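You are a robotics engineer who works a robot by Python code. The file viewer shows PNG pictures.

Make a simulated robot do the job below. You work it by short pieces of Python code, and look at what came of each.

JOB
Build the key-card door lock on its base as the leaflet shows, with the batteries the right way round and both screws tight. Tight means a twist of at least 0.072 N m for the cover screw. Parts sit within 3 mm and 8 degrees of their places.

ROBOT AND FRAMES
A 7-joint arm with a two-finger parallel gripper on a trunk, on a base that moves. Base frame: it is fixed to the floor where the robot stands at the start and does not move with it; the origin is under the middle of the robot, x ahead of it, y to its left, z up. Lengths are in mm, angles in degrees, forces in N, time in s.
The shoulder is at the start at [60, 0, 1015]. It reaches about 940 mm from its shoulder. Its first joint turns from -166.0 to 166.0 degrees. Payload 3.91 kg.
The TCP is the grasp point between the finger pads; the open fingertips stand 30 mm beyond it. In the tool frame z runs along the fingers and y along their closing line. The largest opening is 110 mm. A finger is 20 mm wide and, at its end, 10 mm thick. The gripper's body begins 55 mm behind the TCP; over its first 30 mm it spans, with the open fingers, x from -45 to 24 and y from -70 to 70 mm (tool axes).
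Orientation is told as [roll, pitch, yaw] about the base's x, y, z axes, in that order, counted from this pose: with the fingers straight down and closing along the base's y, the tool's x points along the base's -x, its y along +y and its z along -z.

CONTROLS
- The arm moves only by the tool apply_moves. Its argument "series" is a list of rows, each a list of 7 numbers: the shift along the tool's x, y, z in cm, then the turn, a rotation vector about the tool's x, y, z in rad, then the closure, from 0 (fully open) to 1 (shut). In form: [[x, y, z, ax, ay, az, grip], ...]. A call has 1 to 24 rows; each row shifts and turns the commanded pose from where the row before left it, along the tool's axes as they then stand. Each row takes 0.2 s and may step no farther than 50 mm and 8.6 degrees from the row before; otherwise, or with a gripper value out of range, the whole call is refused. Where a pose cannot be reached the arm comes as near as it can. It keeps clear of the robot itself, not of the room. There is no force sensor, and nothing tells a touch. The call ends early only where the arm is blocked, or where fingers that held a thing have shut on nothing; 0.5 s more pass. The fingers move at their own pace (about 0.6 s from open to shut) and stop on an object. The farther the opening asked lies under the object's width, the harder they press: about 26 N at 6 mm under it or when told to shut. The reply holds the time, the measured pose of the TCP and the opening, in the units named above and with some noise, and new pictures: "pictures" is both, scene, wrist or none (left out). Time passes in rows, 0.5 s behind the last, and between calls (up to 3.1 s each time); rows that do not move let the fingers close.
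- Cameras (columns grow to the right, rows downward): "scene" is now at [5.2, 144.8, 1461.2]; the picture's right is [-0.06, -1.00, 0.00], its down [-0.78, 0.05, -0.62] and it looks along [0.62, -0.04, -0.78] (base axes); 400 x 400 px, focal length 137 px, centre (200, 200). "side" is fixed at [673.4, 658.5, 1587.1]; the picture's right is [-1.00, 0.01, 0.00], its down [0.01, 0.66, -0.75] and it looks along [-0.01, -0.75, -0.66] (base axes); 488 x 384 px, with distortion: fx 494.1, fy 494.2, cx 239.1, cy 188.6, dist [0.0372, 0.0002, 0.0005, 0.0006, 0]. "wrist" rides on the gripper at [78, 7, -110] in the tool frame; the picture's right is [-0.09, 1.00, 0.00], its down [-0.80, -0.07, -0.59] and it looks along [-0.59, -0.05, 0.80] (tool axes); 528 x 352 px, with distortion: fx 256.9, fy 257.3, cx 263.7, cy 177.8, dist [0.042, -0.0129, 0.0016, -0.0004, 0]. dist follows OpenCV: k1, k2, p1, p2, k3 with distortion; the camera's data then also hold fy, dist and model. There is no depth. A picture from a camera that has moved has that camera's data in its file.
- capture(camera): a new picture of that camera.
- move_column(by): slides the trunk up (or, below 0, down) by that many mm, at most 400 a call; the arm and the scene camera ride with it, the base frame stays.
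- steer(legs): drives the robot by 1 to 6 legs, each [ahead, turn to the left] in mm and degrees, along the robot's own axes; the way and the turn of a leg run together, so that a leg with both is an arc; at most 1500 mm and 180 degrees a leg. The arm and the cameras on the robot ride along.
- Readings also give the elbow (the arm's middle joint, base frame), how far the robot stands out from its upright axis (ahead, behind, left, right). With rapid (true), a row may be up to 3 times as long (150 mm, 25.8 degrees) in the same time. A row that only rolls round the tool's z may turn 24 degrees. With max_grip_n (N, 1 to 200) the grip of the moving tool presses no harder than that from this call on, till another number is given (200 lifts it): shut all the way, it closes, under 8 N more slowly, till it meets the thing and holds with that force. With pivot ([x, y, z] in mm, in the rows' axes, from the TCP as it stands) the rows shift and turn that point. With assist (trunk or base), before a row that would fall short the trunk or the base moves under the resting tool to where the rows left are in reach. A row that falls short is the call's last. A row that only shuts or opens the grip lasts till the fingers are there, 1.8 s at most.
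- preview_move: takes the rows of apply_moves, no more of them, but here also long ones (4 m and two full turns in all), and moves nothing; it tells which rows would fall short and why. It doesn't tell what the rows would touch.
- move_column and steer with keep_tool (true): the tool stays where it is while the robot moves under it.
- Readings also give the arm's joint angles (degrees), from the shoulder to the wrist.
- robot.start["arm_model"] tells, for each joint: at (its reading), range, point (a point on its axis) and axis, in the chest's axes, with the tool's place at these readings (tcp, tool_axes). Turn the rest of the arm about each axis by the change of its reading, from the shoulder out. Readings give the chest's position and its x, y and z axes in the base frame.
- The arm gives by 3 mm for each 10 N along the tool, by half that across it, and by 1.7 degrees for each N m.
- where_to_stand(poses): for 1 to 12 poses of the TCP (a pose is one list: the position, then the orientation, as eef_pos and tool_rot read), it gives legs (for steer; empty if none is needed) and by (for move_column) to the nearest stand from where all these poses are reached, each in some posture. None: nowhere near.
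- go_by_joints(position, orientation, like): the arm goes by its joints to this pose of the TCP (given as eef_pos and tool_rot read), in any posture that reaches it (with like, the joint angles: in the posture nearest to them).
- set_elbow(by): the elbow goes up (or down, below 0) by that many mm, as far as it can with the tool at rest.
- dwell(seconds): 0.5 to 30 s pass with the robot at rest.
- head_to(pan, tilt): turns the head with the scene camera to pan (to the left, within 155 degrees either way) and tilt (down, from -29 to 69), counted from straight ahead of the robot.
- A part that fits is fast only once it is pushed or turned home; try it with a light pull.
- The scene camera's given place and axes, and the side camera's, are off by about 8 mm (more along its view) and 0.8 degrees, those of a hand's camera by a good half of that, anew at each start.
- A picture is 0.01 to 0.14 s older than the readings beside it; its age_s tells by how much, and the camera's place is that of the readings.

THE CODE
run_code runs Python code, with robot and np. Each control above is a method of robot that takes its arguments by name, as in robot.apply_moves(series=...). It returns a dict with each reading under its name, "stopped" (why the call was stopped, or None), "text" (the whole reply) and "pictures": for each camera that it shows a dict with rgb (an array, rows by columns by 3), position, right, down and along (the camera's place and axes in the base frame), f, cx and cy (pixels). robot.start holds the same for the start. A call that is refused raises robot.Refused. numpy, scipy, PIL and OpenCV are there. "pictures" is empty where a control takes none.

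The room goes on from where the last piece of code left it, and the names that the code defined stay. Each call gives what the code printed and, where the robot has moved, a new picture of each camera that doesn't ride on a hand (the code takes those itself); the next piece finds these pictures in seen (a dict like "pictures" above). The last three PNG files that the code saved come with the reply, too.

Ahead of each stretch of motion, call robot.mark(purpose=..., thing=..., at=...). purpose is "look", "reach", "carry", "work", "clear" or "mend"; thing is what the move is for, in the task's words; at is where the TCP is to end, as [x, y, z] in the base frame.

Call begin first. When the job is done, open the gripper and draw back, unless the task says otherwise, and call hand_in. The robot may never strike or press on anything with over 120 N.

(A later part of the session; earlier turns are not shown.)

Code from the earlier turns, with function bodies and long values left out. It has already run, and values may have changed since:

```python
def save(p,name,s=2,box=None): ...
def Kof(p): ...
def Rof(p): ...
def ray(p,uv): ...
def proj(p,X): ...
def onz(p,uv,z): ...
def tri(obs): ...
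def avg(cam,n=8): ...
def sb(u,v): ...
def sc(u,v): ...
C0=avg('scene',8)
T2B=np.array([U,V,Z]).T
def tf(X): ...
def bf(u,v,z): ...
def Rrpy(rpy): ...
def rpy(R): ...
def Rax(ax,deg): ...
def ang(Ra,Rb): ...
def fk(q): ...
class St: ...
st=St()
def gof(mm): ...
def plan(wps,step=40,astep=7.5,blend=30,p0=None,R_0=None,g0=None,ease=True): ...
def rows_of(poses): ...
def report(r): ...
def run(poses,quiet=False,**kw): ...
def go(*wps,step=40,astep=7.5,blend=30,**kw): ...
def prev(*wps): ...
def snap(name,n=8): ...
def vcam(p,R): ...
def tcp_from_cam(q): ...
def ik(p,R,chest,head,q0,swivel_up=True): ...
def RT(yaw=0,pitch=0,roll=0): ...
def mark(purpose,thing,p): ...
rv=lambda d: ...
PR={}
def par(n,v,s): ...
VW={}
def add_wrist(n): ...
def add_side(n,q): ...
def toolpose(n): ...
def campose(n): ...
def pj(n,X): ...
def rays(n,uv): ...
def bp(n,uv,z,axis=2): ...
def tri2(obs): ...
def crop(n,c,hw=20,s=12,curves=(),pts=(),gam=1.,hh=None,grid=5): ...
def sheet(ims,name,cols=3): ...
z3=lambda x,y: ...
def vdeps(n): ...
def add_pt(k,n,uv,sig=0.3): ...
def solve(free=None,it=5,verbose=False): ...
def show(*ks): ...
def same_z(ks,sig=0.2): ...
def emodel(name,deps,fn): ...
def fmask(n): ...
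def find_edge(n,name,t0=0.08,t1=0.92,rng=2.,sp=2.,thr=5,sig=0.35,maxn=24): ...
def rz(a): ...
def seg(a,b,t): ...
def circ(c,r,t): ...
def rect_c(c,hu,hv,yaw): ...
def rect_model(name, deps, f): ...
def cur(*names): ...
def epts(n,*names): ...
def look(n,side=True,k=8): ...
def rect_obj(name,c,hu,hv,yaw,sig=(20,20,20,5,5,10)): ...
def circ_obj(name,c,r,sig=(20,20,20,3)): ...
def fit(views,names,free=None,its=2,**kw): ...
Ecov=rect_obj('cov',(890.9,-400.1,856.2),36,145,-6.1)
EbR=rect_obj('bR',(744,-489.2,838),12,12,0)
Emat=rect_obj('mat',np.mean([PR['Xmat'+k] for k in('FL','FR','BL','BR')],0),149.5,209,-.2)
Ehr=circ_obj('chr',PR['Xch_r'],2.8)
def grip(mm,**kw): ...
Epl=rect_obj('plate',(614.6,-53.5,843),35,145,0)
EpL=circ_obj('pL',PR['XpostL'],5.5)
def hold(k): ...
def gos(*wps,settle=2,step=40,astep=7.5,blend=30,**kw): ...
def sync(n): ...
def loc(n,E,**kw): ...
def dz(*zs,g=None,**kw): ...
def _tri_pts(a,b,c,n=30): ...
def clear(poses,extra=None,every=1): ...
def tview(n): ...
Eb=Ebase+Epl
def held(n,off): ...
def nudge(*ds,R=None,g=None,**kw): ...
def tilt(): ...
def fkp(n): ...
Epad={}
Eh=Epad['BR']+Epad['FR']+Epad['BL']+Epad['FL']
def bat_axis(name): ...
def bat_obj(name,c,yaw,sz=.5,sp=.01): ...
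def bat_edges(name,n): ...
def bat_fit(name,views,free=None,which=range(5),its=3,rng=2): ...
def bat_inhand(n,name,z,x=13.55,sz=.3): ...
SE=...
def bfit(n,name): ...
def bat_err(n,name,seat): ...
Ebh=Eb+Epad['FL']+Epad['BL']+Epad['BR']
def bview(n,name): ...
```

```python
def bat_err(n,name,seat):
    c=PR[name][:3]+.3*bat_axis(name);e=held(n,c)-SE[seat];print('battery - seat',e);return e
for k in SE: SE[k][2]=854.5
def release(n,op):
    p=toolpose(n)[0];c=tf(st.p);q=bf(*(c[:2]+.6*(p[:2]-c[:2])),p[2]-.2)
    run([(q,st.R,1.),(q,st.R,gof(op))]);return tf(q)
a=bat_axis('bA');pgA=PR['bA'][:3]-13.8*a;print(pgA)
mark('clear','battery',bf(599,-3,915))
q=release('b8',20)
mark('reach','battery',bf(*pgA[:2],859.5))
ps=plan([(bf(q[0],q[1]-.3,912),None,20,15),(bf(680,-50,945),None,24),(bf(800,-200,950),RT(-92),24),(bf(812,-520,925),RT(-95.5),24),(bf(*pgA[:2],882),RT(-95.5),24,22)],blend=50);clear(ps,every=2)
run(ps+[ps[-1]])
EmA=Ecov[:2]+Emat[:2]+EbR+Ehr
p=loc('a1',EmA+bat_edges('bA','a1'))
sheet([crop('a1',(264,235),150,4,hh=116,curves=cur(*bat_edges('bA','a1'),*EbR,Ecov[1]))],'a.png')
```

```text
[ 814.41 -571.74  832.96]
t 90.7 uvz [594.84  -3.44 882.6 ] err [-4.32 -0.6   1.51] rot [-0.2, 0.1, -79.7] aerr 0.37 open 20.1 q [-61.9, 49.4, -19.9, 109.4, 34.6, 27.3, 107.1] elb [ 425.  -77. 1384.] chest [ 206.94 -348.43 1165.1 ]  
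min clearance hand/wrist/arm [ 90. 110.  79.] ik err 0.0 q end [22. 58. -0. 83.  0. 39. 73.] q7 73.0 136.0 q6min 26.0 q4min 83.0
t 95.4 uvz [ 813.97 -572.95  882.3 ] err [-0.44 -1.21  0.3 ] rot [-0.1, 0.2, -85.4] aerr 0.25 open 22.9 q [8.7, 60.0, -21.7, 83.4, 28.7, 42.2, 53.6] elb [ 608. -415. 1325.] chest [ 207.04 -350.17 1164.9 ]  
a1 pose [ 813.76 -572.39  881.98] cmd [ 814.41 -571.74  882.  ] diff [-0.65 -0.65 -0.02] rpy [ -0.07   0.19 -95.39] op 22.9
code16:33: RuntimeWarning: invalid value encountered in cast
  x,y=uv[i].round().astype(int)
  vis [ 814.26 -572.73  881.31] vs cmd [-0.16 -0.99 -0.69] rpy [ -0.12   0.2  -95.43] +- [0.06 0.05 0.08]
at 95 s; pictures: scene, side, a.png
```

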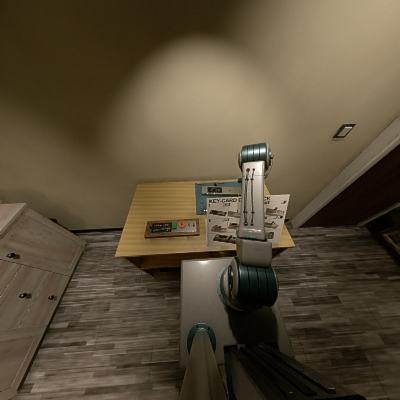

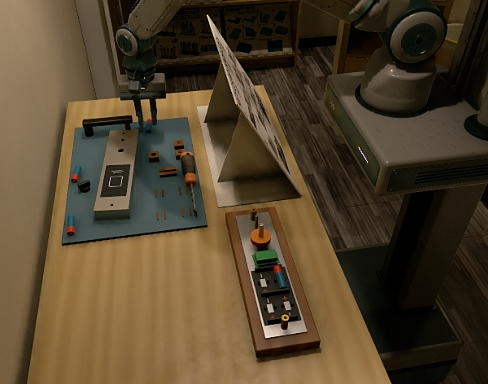

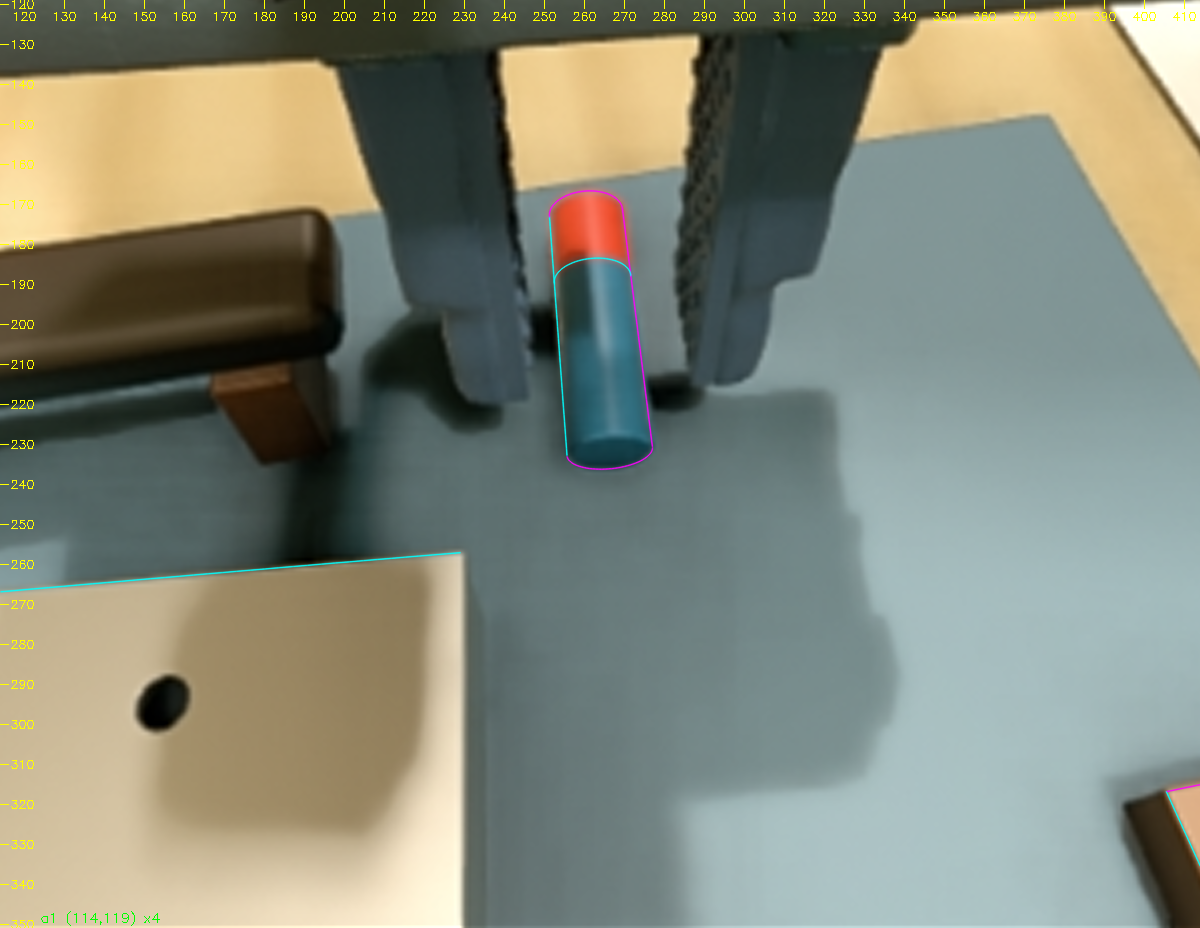

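```python
import warnings;warnings.filterwarnings('ignore')
R_=RT(-95.5);u,v=pgA[:2]+[0,.3];g=st.g
run([(bf(u,v,873),R_,g),(bf(u,v,864),R_,g),(bf(u,v,859.5),R_,g),(bf(u,v,859.5),R_,1.)])
p=loc('a2',EmA,side=False)
im=bat_inhand('a2','bAT',833.1-p[2])
assert 12<st.last['opening']<14.5 and 12.3<PR['bAT'][0]<15.2
x=PR['bAT'][0]+.3;s=SE['FL']
mark('carry','battery',bf(s[0],s[1]+x,881.3))
ps=plan([(bf(u,v,893),None,0,22),(bf(808,-480,930),None,0),(bf(785,-170,945),RT(-92),0),(bf(615,s[1]+x-8,930),RT(-90.2),0),(bf(s[0]+1,s[1]+x-.5,897),RT(-90.2),0,15)],blend=60);clear(ps,every=2)
run(ps+[ps[-1]]*2)
EpLs=EpL
Ebh2=Eb+Epad['BL']+Epad['BR']
p=loc('a3',Ebh2)
im2=bat_inhand('a3','bAT2',PR['bAT'][2],PR['bAT'][0]);e=bat_err('a3','bAT2','FL')
sheet([crop('a3',(264,235),110,4,hh=116,gam=.6,curves=cur(*Epl,*Eh)),im2],'a.png')
```

```text
t 96.8 uvz [ 813.92 -573.25  860.2 ] err [-0.49 -1.8   0.7 ] rot [-0.1, 0.1, -85.4] aerr 0.17 open 13.1 q [9.2, 62.5, -20.9, 82.5, 29.3, 40.6, 53.3] elb [ 616. -418. 1310.] chest [ 206.97 -349.96 1164.9 ]  
a2 pose [ 813.83 -573.17  859.74] cmd [ 814.41 -571.44  859.5 ] diff [-0.58 -1.72  0.24] rpy [ -0.06   0.06 -95.45] op 13.1
  vis [ 813.72 -572.78  858.82] vs cmd [-0.7  -1.34 -0.68] rpy [  0.01  -0.02 -95.51] +- [0.06 0.04 0.1 ]
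bAT [ 12.81   0.29 -25.75   0.44  -0.  ] +- [0.15 0.13 0.23 0.39 0.01]
min clearance hand/wrist/arm [89. 99. 72.] ik err 0.0 q end [-50.  49.  -0. 101.   0.  30. 140.] q7 73.0 140.0 q6min 30.0 q4min 83.0
t 102.4 uvz [599.41  50.68 895.9 ] err [-0.54  0.23 -1.1 ] rot [-0.1, 0.0, -80.1] aerr 0.14 open 13.1 q [-66.8, 52.0, -22.7, 100.5, 32.7, 34.4, 114.7] elb [ 407.  -58. 1371.] chest [ 207.03 -349.66 1165.3 ]  
a3 pose [599.36  51.1  895.58] cmd [599.95  50.46 897.  ] diff [-0.59  0.65 -1.42] rpy [ -0.13  -0.05 -90.13] op 13.1
  vis [600.06  51.05 894.76] vs cmd [ 0.11  0.59 -2.24] rpy [ -0.13  -0.09 -90.  ] +- [0.09 0.08 0.16]
bAT2 [ 12.72   0.06 -25.66   0.19  -0.  ] +- [0.15 0.13 0.21 0.37 0.01]
battery - seat [ 1.11  0.13 14.62]
at 102 s; pictures: scene, side, a.png
```

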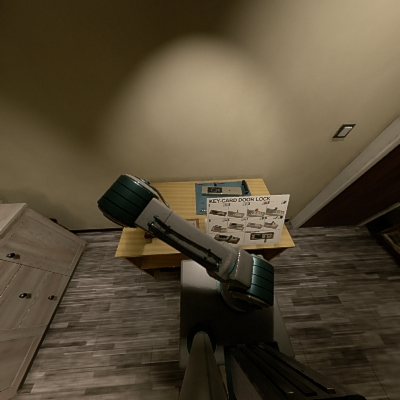

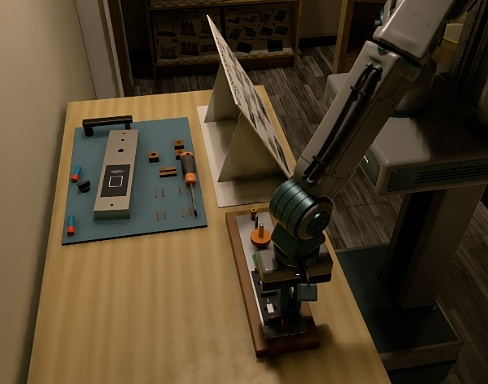

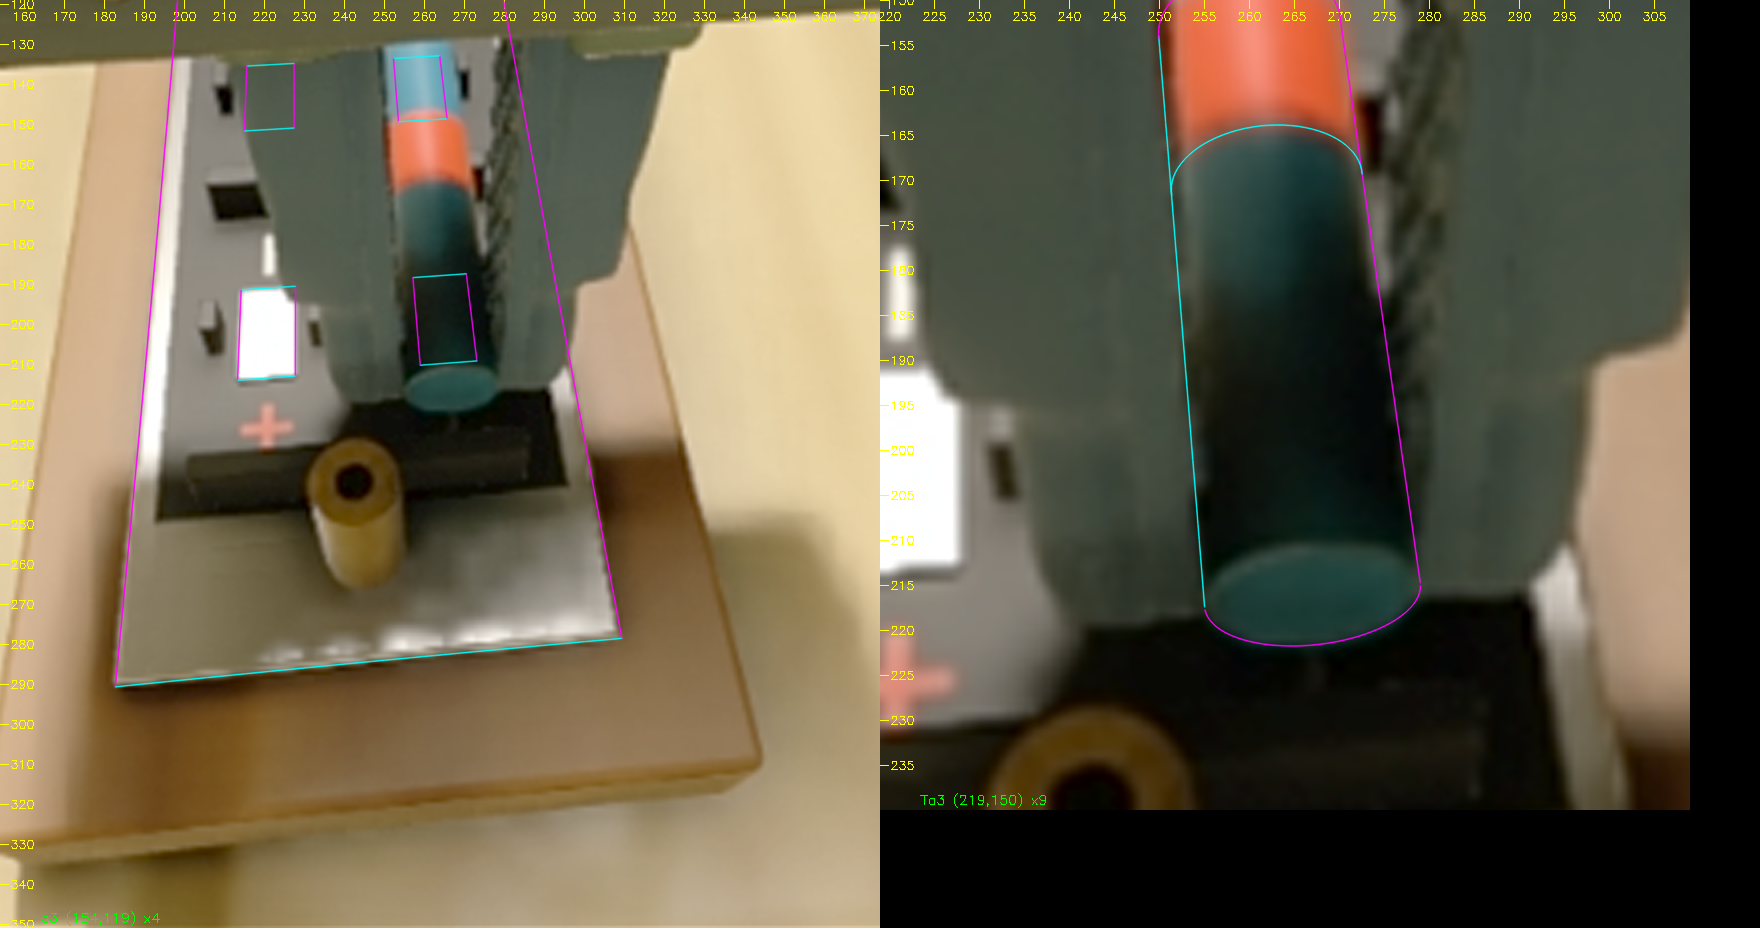

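```python
add_pt('postL','a3',(242.3,239.2));add_pt('pBL','a3',(220.5,225.7));solve(it=2);show('XpostL','padBL','padFL');e=bat_err('a3','bAT2','FL')
mark('work','battery',bf(598.9,51,880.3))
nudge((-.9*e[0],.3-e[1],-1.2),(0,0,-1))
p=loc('a4',Ebh2,side=False);e=bat_err('a4','bAT2','FL');tilt()
nudge((-.8*e[0],.8*(.3-e[1]),-1.5),(0,0,-3.5),(0,0,-4),(0,0,-3.5))
p=loc('a5',Ebh2,side=False);e=bat_err('a5','bAT2','FL');tilt()
sheet([bview('a4','bAT2'),bview('a5','bAT2')],'a.png')
```

```text
XpostL [614.51  77.15 872.83] +- [0.2  0.24 0.34]
padBL [629.65  38.11 848.04   4.88   8.92  -0.02] +- [0.14 0.14 0.24 0.01 0.02 0.16]
padFL [598.75  38.27 848.19   4.89   8.91  -0.29] +- [0.14 0.14 0.24 0.01 0.02 0.17]
battery - seat [ 0.93  0.37 14.78]
t 103.2 uvz [598.95  49.24 892.7 ] err [-0.16 -1.15 -2.1 ] rot [-0.1, 0.1, -80.1] aerr 0.17 open 13.1 q [-66.7, 52.0, -22.5, 100.9, 32.9, 34.0, 114.5] elb [ 407.  -58. 1371.] chest [ 206.93 -349.64 1165.3 ]  
a4 pose [599.38  49.75 893.06] cmd [599.11  50.39 894.8 ] diff [ 0.27 -0.64 -1.74] rpy [ -0.13  -0.02 -90.07] op 13.1
  vis [598.62  49.63 893.14] vs cmd [-0.49 -0.76 -1.66] rpy [ -0.15  -0.05 -89.96] +- [0.09 0.07 0.15]
battery - seat [-0.29 -1.11 13.01]
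  tilt [1. 3.]
t 104.3 uvz [597.29  51.36 887.5 ] err [-2.04 -0.15  5.2 ] rot [0.0, 0.1, -80.1] aerr 0.14 open 13.1 q [-66.7, 52.8, -22.1, 100.5, 33.2, 33.3, 114.5] elb [ 407.  -56. 1367.] chest [ 206.37 -351.07 1165.2 ]  
a5 pose [596.59  51.51 887.18] cmd [599.34  51.52 882.3 ] diff [-2.75 -0.    4.88] rpy [ -0.01   0.1  -90.09] op 13.1
  vis [597.37  51.09 886.88] vs cmd [-1.97 -0.42  4.58] rpy [ -0.01   0.06 -90.  ] +- [0.09 0.06 0.15]
battery - seat [-1.49  0.4   6.73]
  tilt [-3. -2.]
at 104 s; pictures: scene, side, a.png
```

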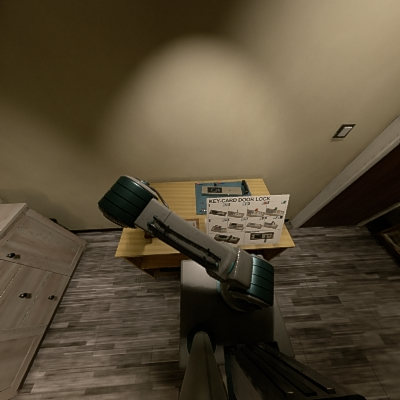

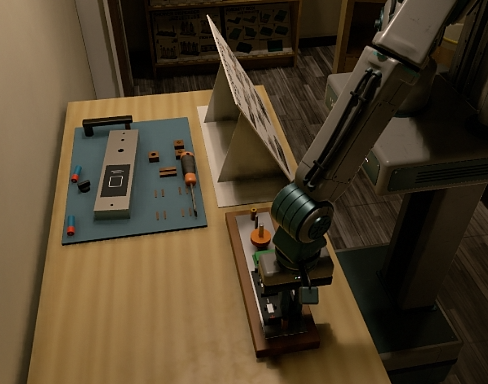

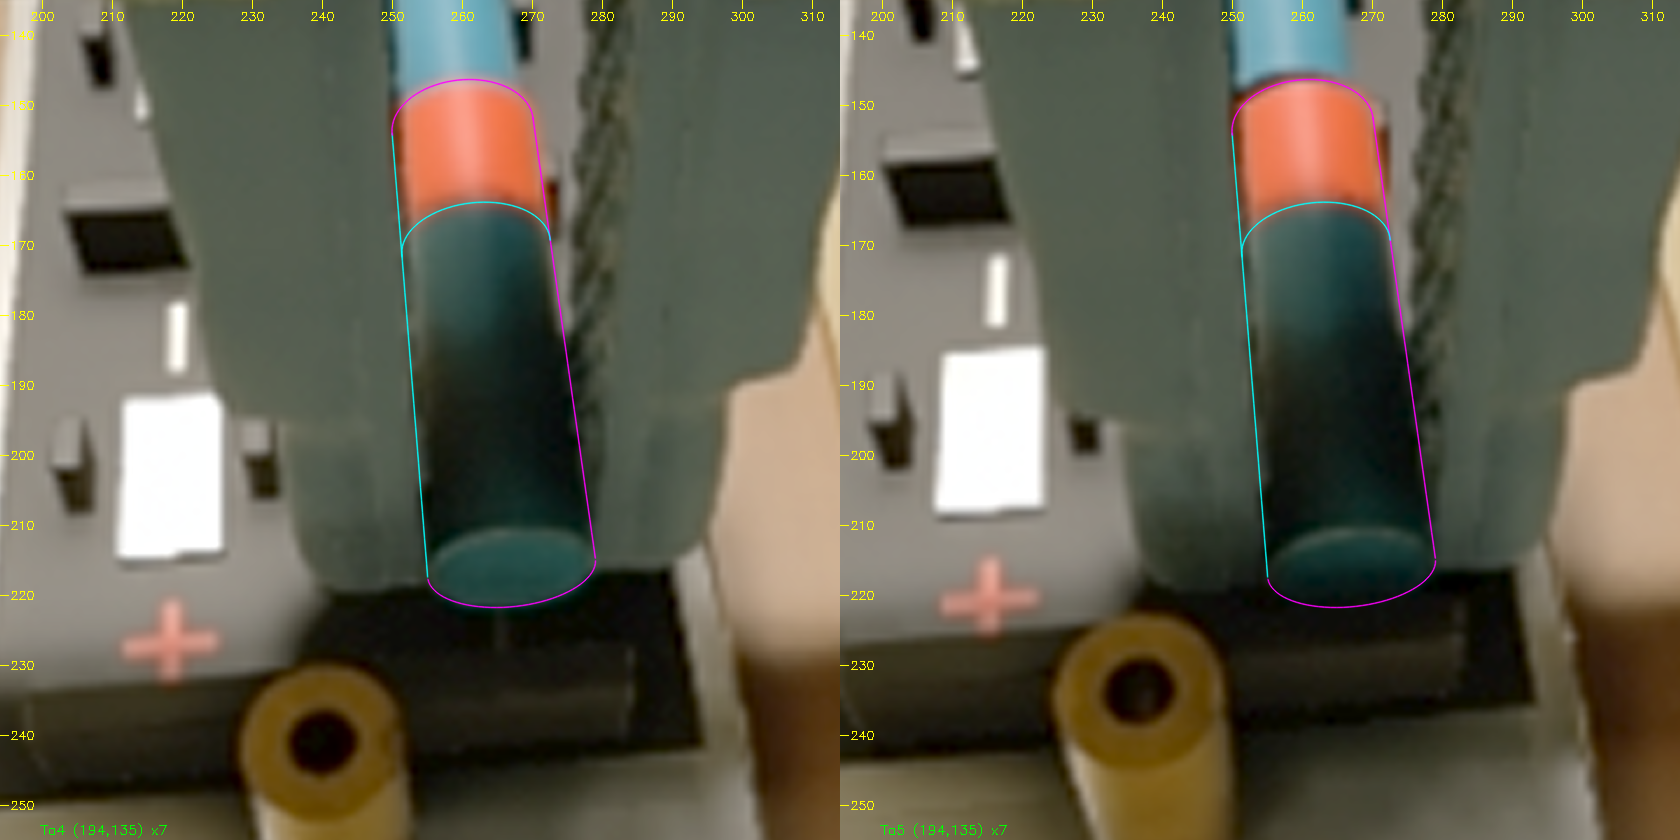

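```python
mark('mend','battery',bf(598.9,52,880.3))
SE['FL'][:2]=[598.75,38.15];SE['BL'][:2]=[629.7,38.15];SE['BR'][:2]=[629.65,-17.55]
nudge((.2,.3,3.6),(.5,.5,1.2),(0,0,0))
p=loc('a6',Ebh2,side=False);e=bat_err('a6','bAT2','FL');tilt()
```

```text
t 104.9 uvz [597.41  51.44 887.5 ] err [-2.63 -0.87  0.4 ] rot [-0.1, 0.0, -80.1] aerr 0.14 open 13.1 q [-66.7, 52.7, -22.2, 100.6, 33.1, 33.5, 114.5] elb [ 409.  -56. 1367.] chest [ 206.25 -350.03 1164.4 ]  
a6 pose [597.15  51.67 887.37] cmd [600.04  52.32 887.1 ] diff [-2.89 -0.65  0.27] rpy [ -0.12  -0.04 -90.08] op 13.1
  vis [597.44  51.24 886.98] vs cmd [-2.6  -1.08 -0.12] rpy [ -0.15  -0.08 -89.97] +- [0.09 0.06 0.15]
battery - seat [-1.27  0.18  6.86]
  tilt [0. 2.]
at 105 s; pictures: scene, side
```

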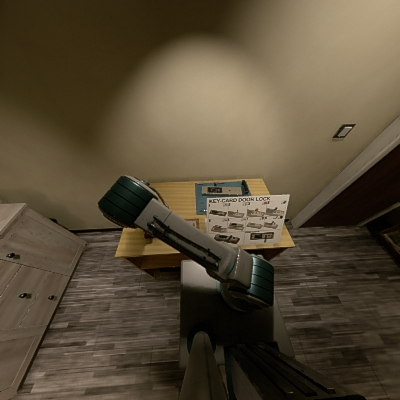

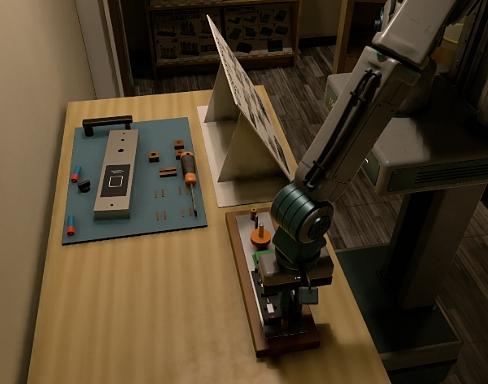

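```python
nudge((.3,.3,1.6),(0,0,0))
p=loc('a7',Ebh2,side=False);e=bat_err('a7','bAT2','FL');tilt()
```

```text
t 105.4 uvz [597.62  51.51 887.9 ] err [-2.71 -1.11 -0.8 ] rot [-0.1, 0.0, -80.1] aerr 0.14 open 13.1 q [-66.7, 52.7, -22.2, 100.6, 33.1, 33.5, 114.6] elb [ 409.  -56. 1367.] chest [ 206.27 -349.93 1164.5 ]  
a7 pose [597.4   51.71 887.78] cmd [600.34  52.62 888.7 ] diff [-2.94 -0.91 -0.92] rpy [ -0.12  -0.05 -90.09] op 13.1
  vis [597.76  51.21 887.38] vs cmd [-2.57 -1.4  -1.32] rpy [ -0.14  -0.09 -90.01] +- [0.09 0.06 0.14]
battery - seat [-0.95  0.15  7.26]
  tilt [2. 3.]
at 105 s; pictures: scene, side
```

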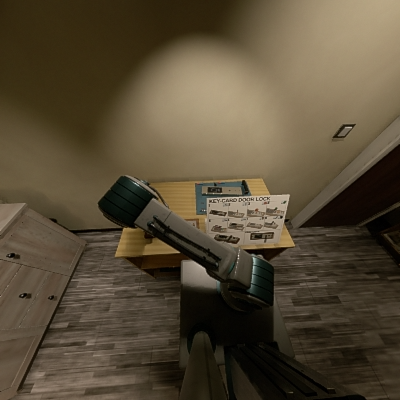

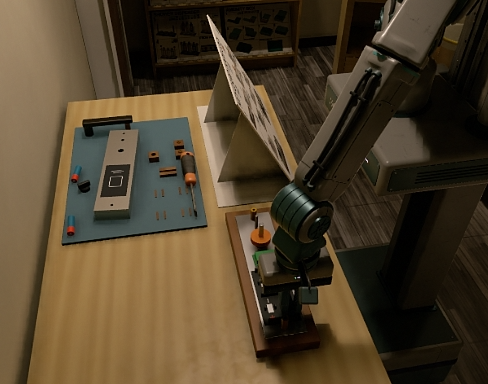

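```python
look('a7b',side=False,k=24);PR['dp_a7b']=toolpose('a7')[0]-VW['a7b']['p'];PR['dr_a7b']=PR['dr_a7'].copy()
cl=[rect_c((u,38.15,856.5),1.5,3,0) for u in(638.9,620.5,608,589.6)]
sheet([crop('a7b',(250,210),56,14,hh=32,gam=.35,curves=cl+[rect_c((614.2,65.8,859),25,2,0)])],'a.png')
sheet([crop('b3',(245,280),56,14,hh=20,gam=.4,curves=cl)],'b.png')
print(held('a7',(10,0,-30)),held('a7',(12.72-24.2,0,-25.7)))
```

```text
a7b pose [597.4   51.71 887.78] cmd [600.34  52.62 888.7 ] diff [-2.94 -0.91 -0.92] rpy [ -0.12  -0.05 -90.09] op 13.1
[597.69  41.16 857.4 ] [597.71  62.65 861.66]
at 105 s; pictures: a.png, b.png
```

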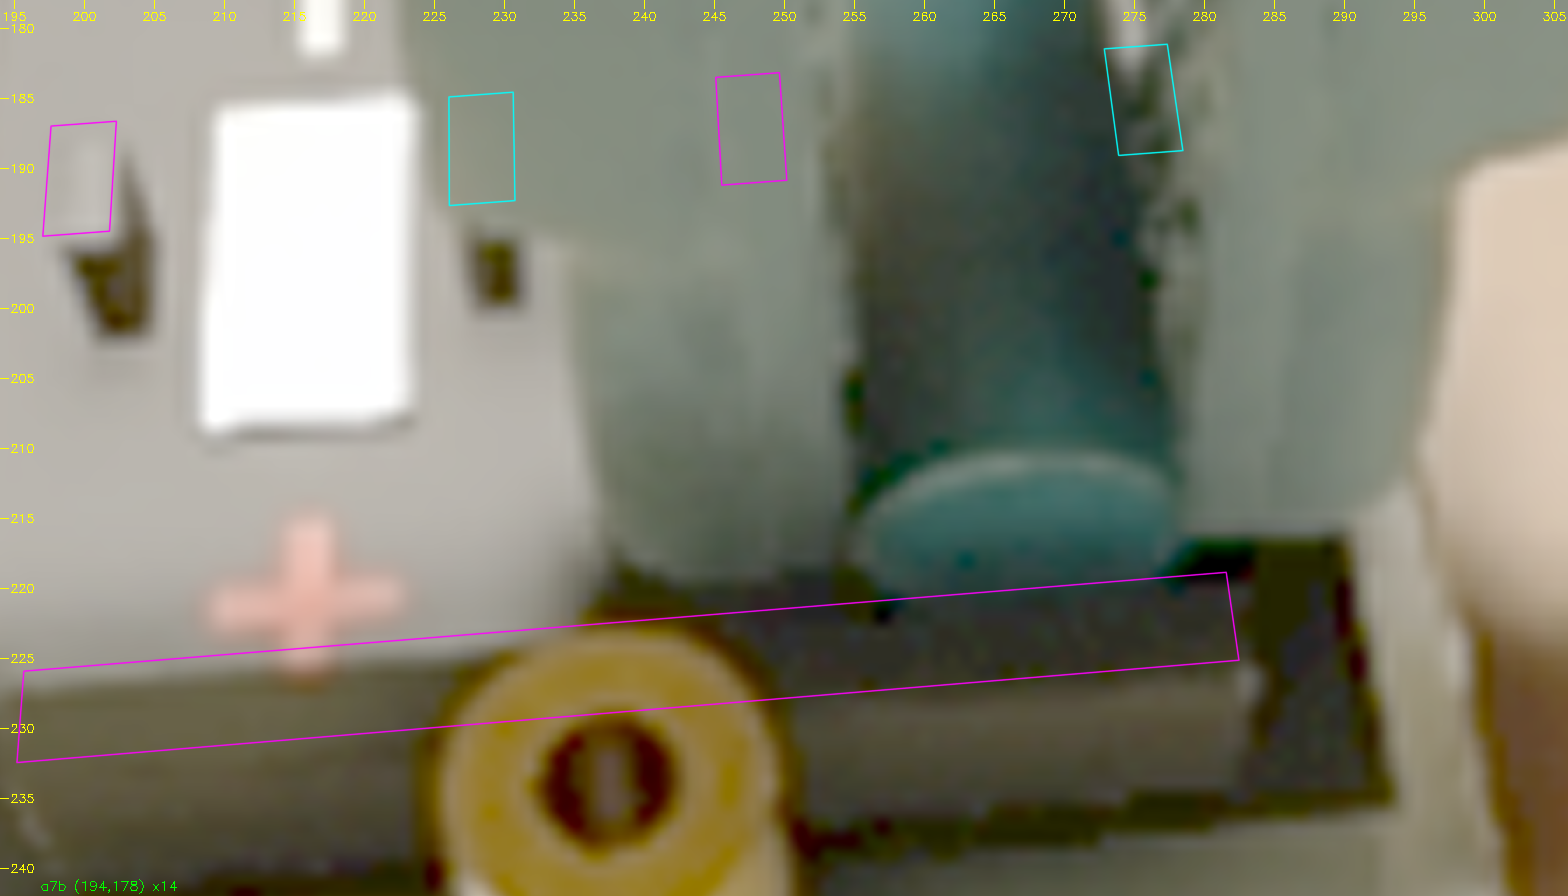

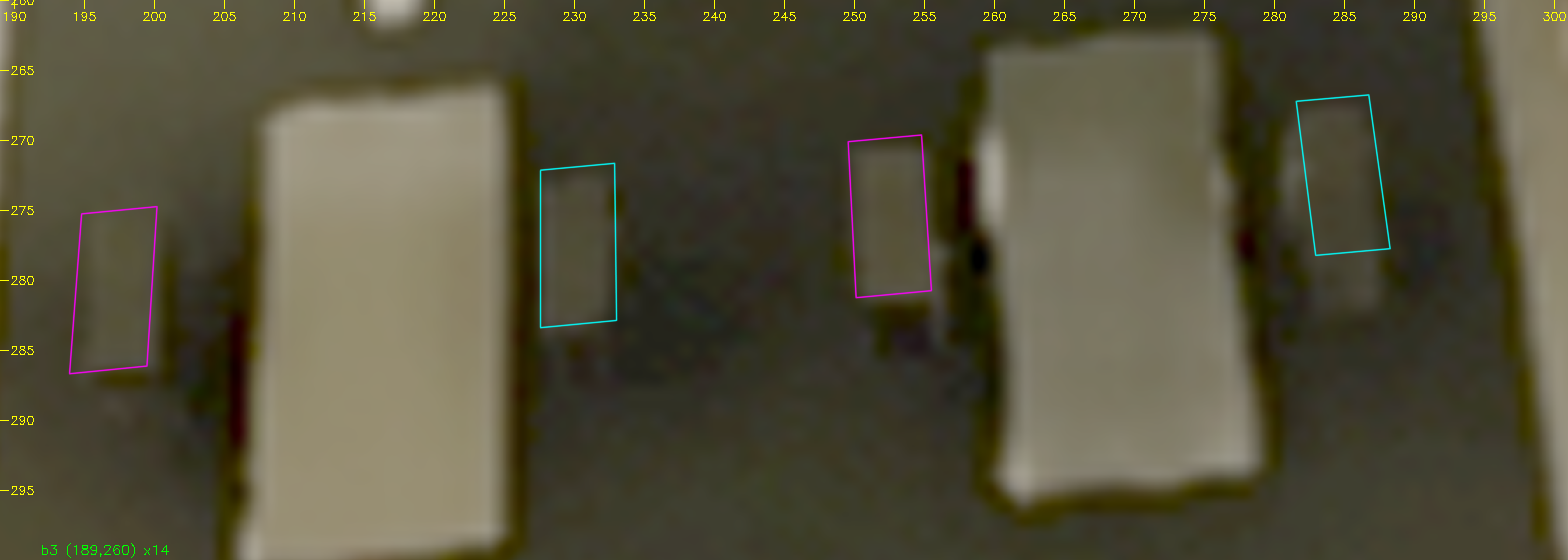

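```python
nudge((.5,1.1,0),(0,0,0))
p=loc('a8',Ebh2,side=False);e=bat_err('a8','bAT2','FL');tilt()
if e[1]>.6:
    mark('work','battery',bf(598.8,52,880.3))
    nudge((0,0,-3),(0,0,-3.5),(0,0,-3))
    p=loc('a9',Ebh2,side=False);e=bat_err('a9','bAT2','FL');tilt()
    sheet([bview('a8','bAT2'),bview('a9','bAT2')],'a.png')
```

```text
t 105.9 uvz [597.3   51.97 887.4 ] err [-3.54 -1.75 -1.3 ] rot [-0.2, -0.1, -80.1] aerr 0.24 open 13.1 q [-66.9, 52.7, -22.4, 100.3, 33.0, 33.9, 114.8] elb [ 407.  -58. 1367.] chest [ 206.12 -350.21 1164.5 ]  
a8 pose [597.48  52.46 887.49] cmd [600.84  53.72 888.7 ] diff [-3.35 -1.25 -1.21] rpy [ -0.21  -0.14 -90.13] op 13.1
  vis [597.7   51.91 888.05] vs cmd [-3.14 -1.8  -0.65] rpy [ -0.22  -0.18 -90.  ] +- [0.09 0.07 0.15]
battery - seat [-1.05  0.82  7.95]
  tilt [0. 0.]
t 106.9 uvz [598.76  51.61 881.1 ] err [-2.08 -2.11  1.9 ] rot [-0.3, -0.2, -80.1] aerr 0.37 open 13.1 q [-66.5, 53.7, -22.1, 99.9, 33.2, 33.5, 114.6] elb [ 409.  -56. 1360.] chest [ 205.97 -350.49 1164.5 ]  
a9 pose [598.55  51.67 881.54] cmd [600.84  53.72 879.2 ] diff [-2.29 -2.05  2.34] rpy [ -0.27  -0.3  -90.07] op 13.1
  vis [599.06  51.38 881.3 ] vs cmd [-1.77 -2.34  2.1 ] rpy [ -0.28  -0.33 -90.  ] +- [0.08 0.06 0.13]
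battery - seat [0.29 0.22 1.23]
  tilt [-1. -2.]
at 107 s; pictures: scene, side, a.png
```

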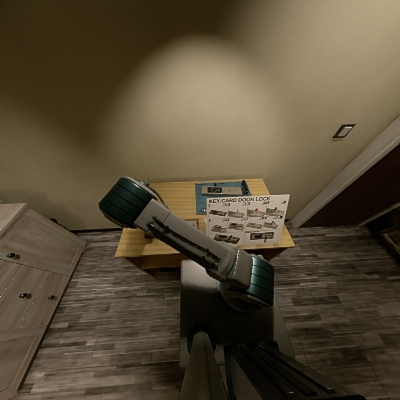

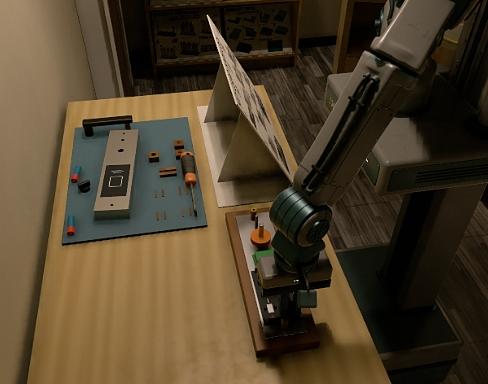

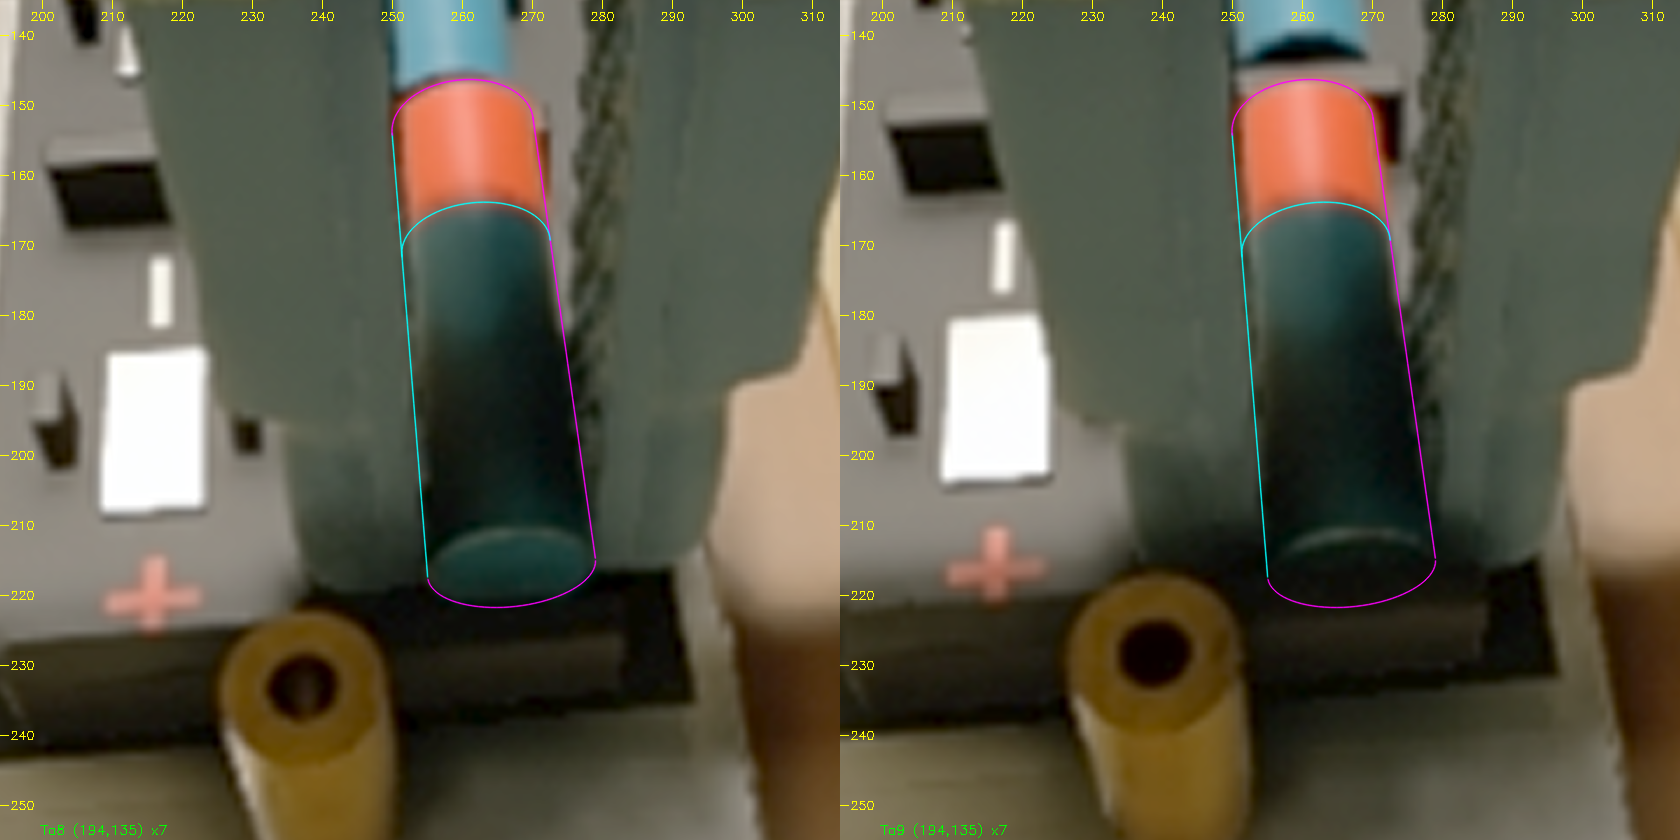

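```python
nudge((-.3,-.8,-2),(0,-.3,-3),(0,0,0))
p=loc('a10',Ebh2,side=False);e=bat_err('a10','bAT2','FL');tilt()
d=p[2]+2.2-st.p[2]
nudge((0,0,d-2.5),(0,0,2.5),(0,0,0))
p=loc('a11',Ebh2,side=False);e=bat_err('a11','bAT2','FL');tilt()
sheet([bview('a10','bAT2'),bview('a11','bAT2')],'a.png')
```

```text
t 107.5 uvz [598.02  52.05 880.1 ] err [-2.51 -0.57  5.9 ] rot [-0.1, -0.2, -80.1] aerr 0.24 open 13.1 q [-66.3, 53.8, -21.8, 99.9, 33.4, 33.1, 114.3] elb [ 411.  -55. 1359.] chest [ 206.36 -351.17 1166.8 ]  
a10 pose [598.11  51.74 880.1 ] cmd [600.54  52.62 874.2 ] diff [-2.43 -0.88  5.9 ] rpy [ -0.07  -0.21 -90.11] op 13.1
  vis [598.91  51.37 880.43] vs cmd [-1.63 -1.25  6.23] rpy [ -0.09  -0.25 -89.98] +- [0.08 0.06 0.14]
battery - seat [0.23 0.24 0.34]
  tilt [-7. -7.]
t 108.2 uvz [598.12  52.03 880.3 ] err [-2.42 -0.59 -2.33] rot [-0.3, 0.0, -80.1] aerr 0.32 open 13.1 q [-66.1, 53.5, -21.7, 100.1, 33.4, 33.2, 114.2] elb [ 411.  -58. 1363.] chest [ 206.6  -349.79 1164.  ]  
a11 pose [598.8   51.99 881.19] cmd [600.54  52.62 882.63] diff [-1.74 -0.62 -1.44] rpy [ -0.3   -0.05 -90.08] op 13.1
  vis [599.05  51.27 880.64] vs cmd [-1.49 -1.34 -1.99] rpy [ -0.32  -0.1  -89.98] +- [0.08 0.06 0.14]
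battery - seat [0.26 0.21 0.52]
  tilt [1. 4.]
at 108 s; pictures: scene, side, a.png
```

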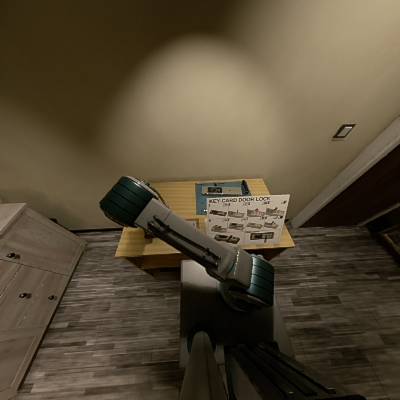

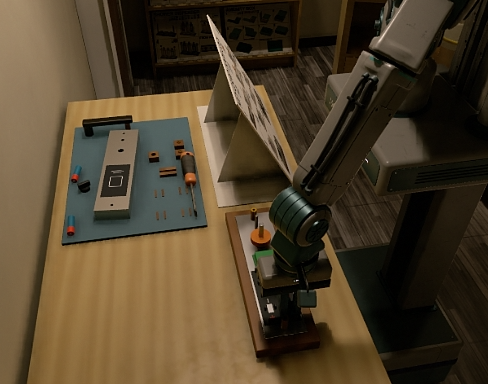

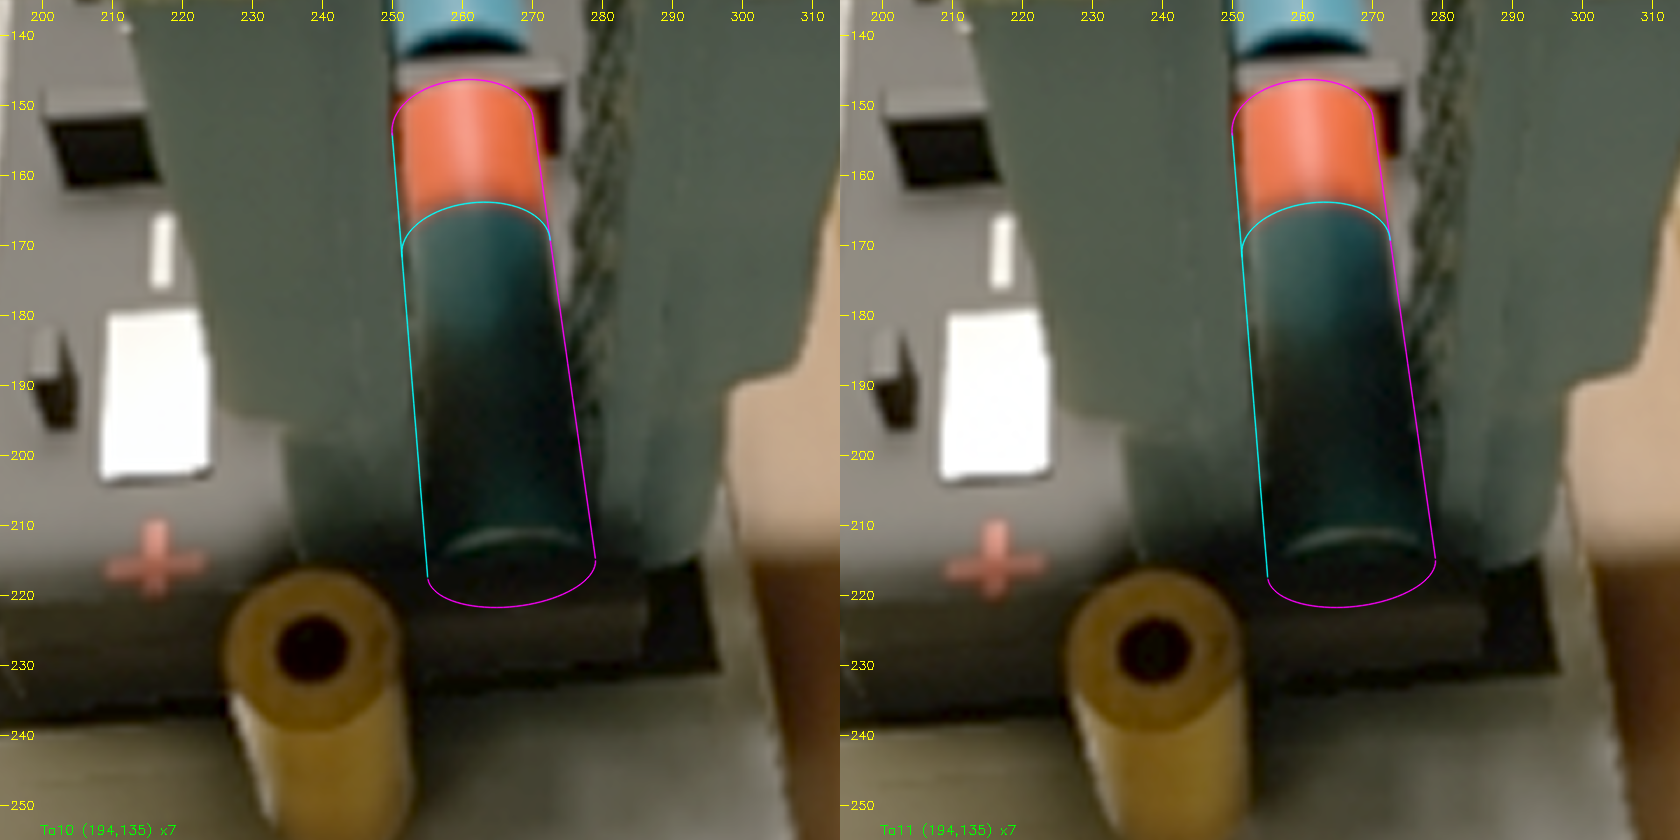

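```python
print('table back',bp('trav3',[z3(600,516),z3(1000,489),z3(100,544)],823))
sheet([crop('trav3',(445,245),45,8,gam=.6),crop('Sa1',(140,85),45,8,gam=.6)],'a.png')
VW['C0']=dict(kind='s',img=C0['rgb'],K=Kof(C0),d=np.zeros(5),p=tf(C0['position'])-PR['st'],R=rv(PR['sr']).T@T2B.T@Rof(C0))
sheet([crop('C0',(135,215),55,8,gam=.6,hh=50),crop('trav',(45,140),45,8,gam=.6)],'b.png')
```

```text
table back [[1033.65 -320.2   823.  ]
 [1034.16 -649.07  823.  ]
 [1037.4    61.06  823.  ]]
at 108 s; pictures: a.png, b.png
```

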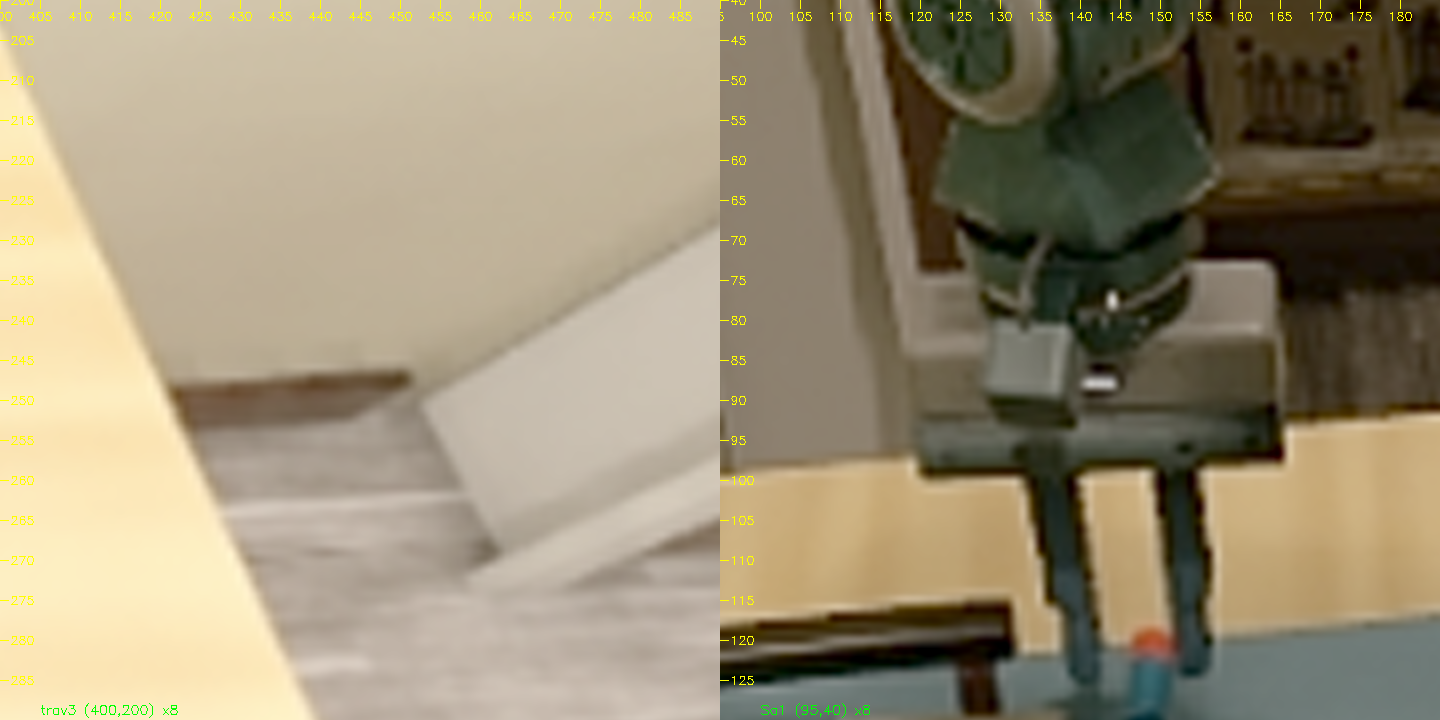

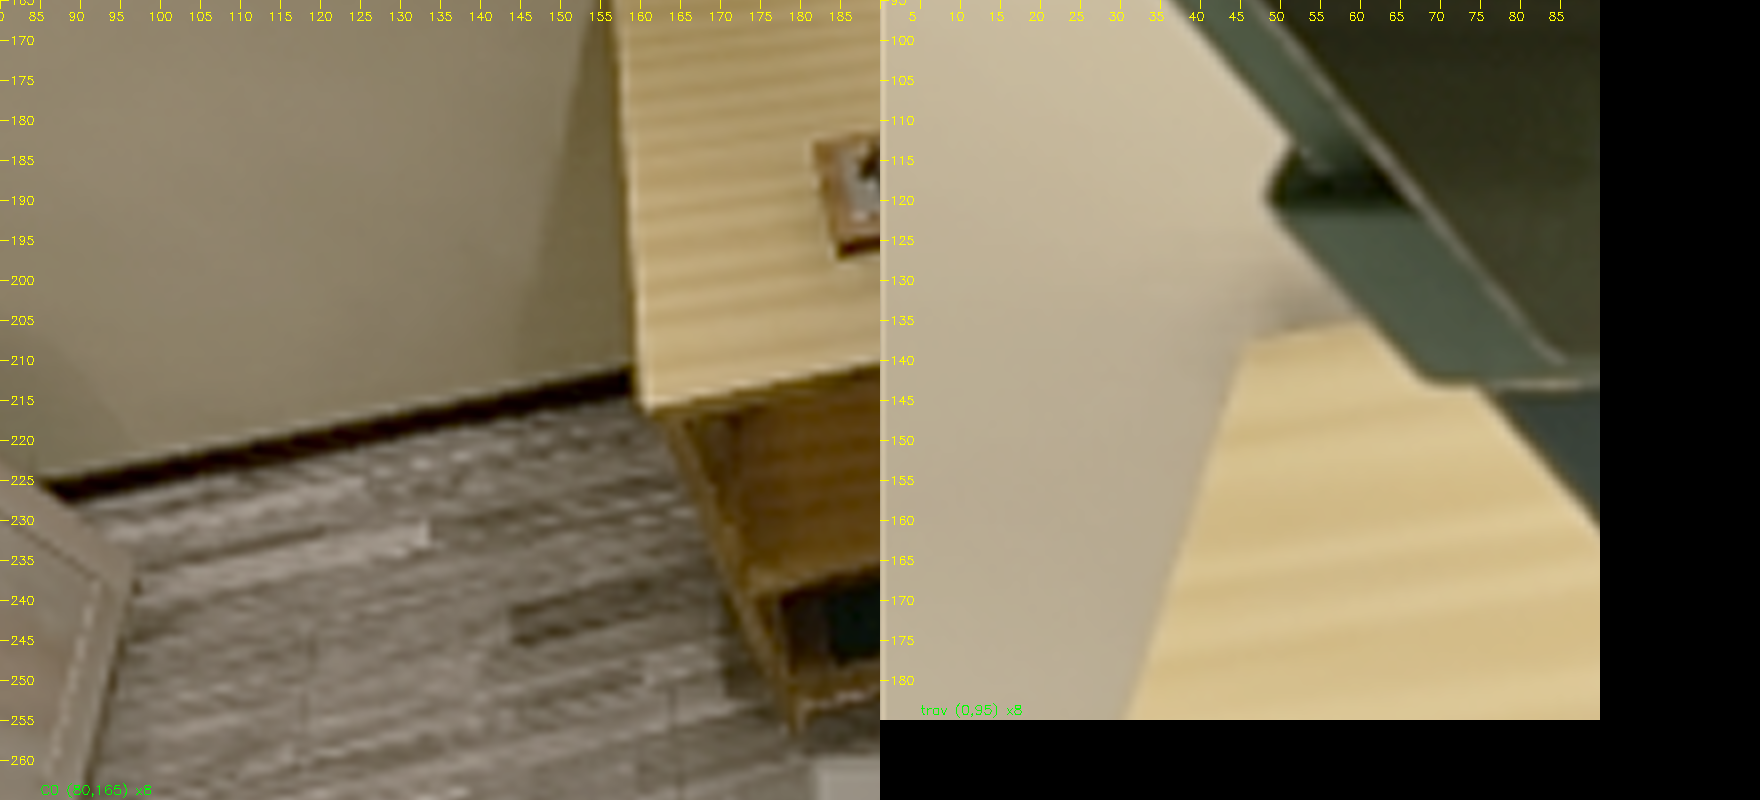

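```python
print('skirting',bp('trav3',[(425,253.6),(442,252.5)],0),bp('C0',[(100,226),(155,214.7)],0))
p=toolpose('a1')[0];print('body',bp('Sa1',[(119,90),(165.3,89),(120,99.5),(165.5,98)],p[1]+24,1)-p)
def Rtilt(yaw,tilt):
    a=bf(np.cos(np.radians(yaw)),np.sin(np.radians(yaw)),0);return Rax(a,tilt)@RT(yaw)
for b in('bD','bC'):
    a=bat_axis(b);yaw=PR[b][3]-180
    for tl in(7,9):
        R_=Rtilt(yaw,tl);zt=tf(R_[:,2]);pg=PR[b][:3]-13.9*a-27.5*zt
        print(b,tl,zt,pg);clear([(bf(*pg),R_,0)]);prev((bf(800,-150,940),RT(-90)),(bf(*(pg-30*zt)),R_),(bf(*pg),R_))
```

```text
skirting [[ 1040.67 -1303.1      0.  ]
 [ 1040.01 -1390.61     0.  ]] [[1051.97 1109.08    0.  ]
 [1058.77  471.86    0.  ]]
body [[ 55.34  24.    85.96]
 [-54.22  24.    77.7 ]
 [ 57.07  24.    59.93]
 [-52.29  24.    52.68]]
bD 7 [ 0.12  0.   -0.99] [ 988.64 -261.12  859.89]
min clearance hand/wrist/arm [261. 272.  58.] ik err 0.0 q end [-7. 79. -0. 41. -1. 53. 95.] q7 95.0 95.0 q6min 53.0 q4min 41.0
every row is in reach
bD 9 [ 0.16  0.01 -0.99] [ 987.69 -261.15  859.75]
min clearance hand/wrist/arm [258. 265.  67.] ik err 0.0 q end [-7. 77. -0. 46. -1. 49. 95.] q7 95.0 95.0 q6min 49.0 q4min 46.0
every row is in reach
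bC 7 [ 0.12 -0.02 -0.99] [ 984.35 -430.26  860.31]
min clearance hand/wrist/arm [263. 268.  65.] ik err 0.0 q end [ 7. 77. -0. 44. -0. 52. 93.] q7 93.0 93.0 q6min 52.0 q4min 44.0
every row is in reach
bC 9 [ 0.15 -0.02 -0.99] [ 983.41 -430.11  860.17]
min clearance hand/wrist/arm [260. 261.  73.] ik err 0.0 q end [ 7. 75. -0. 48. -1. 47. 93.] q7 93.0 93.0 q6min 47.0 q4min 48.0
every row is in reach
at 108 s; pictures: scene, side
```

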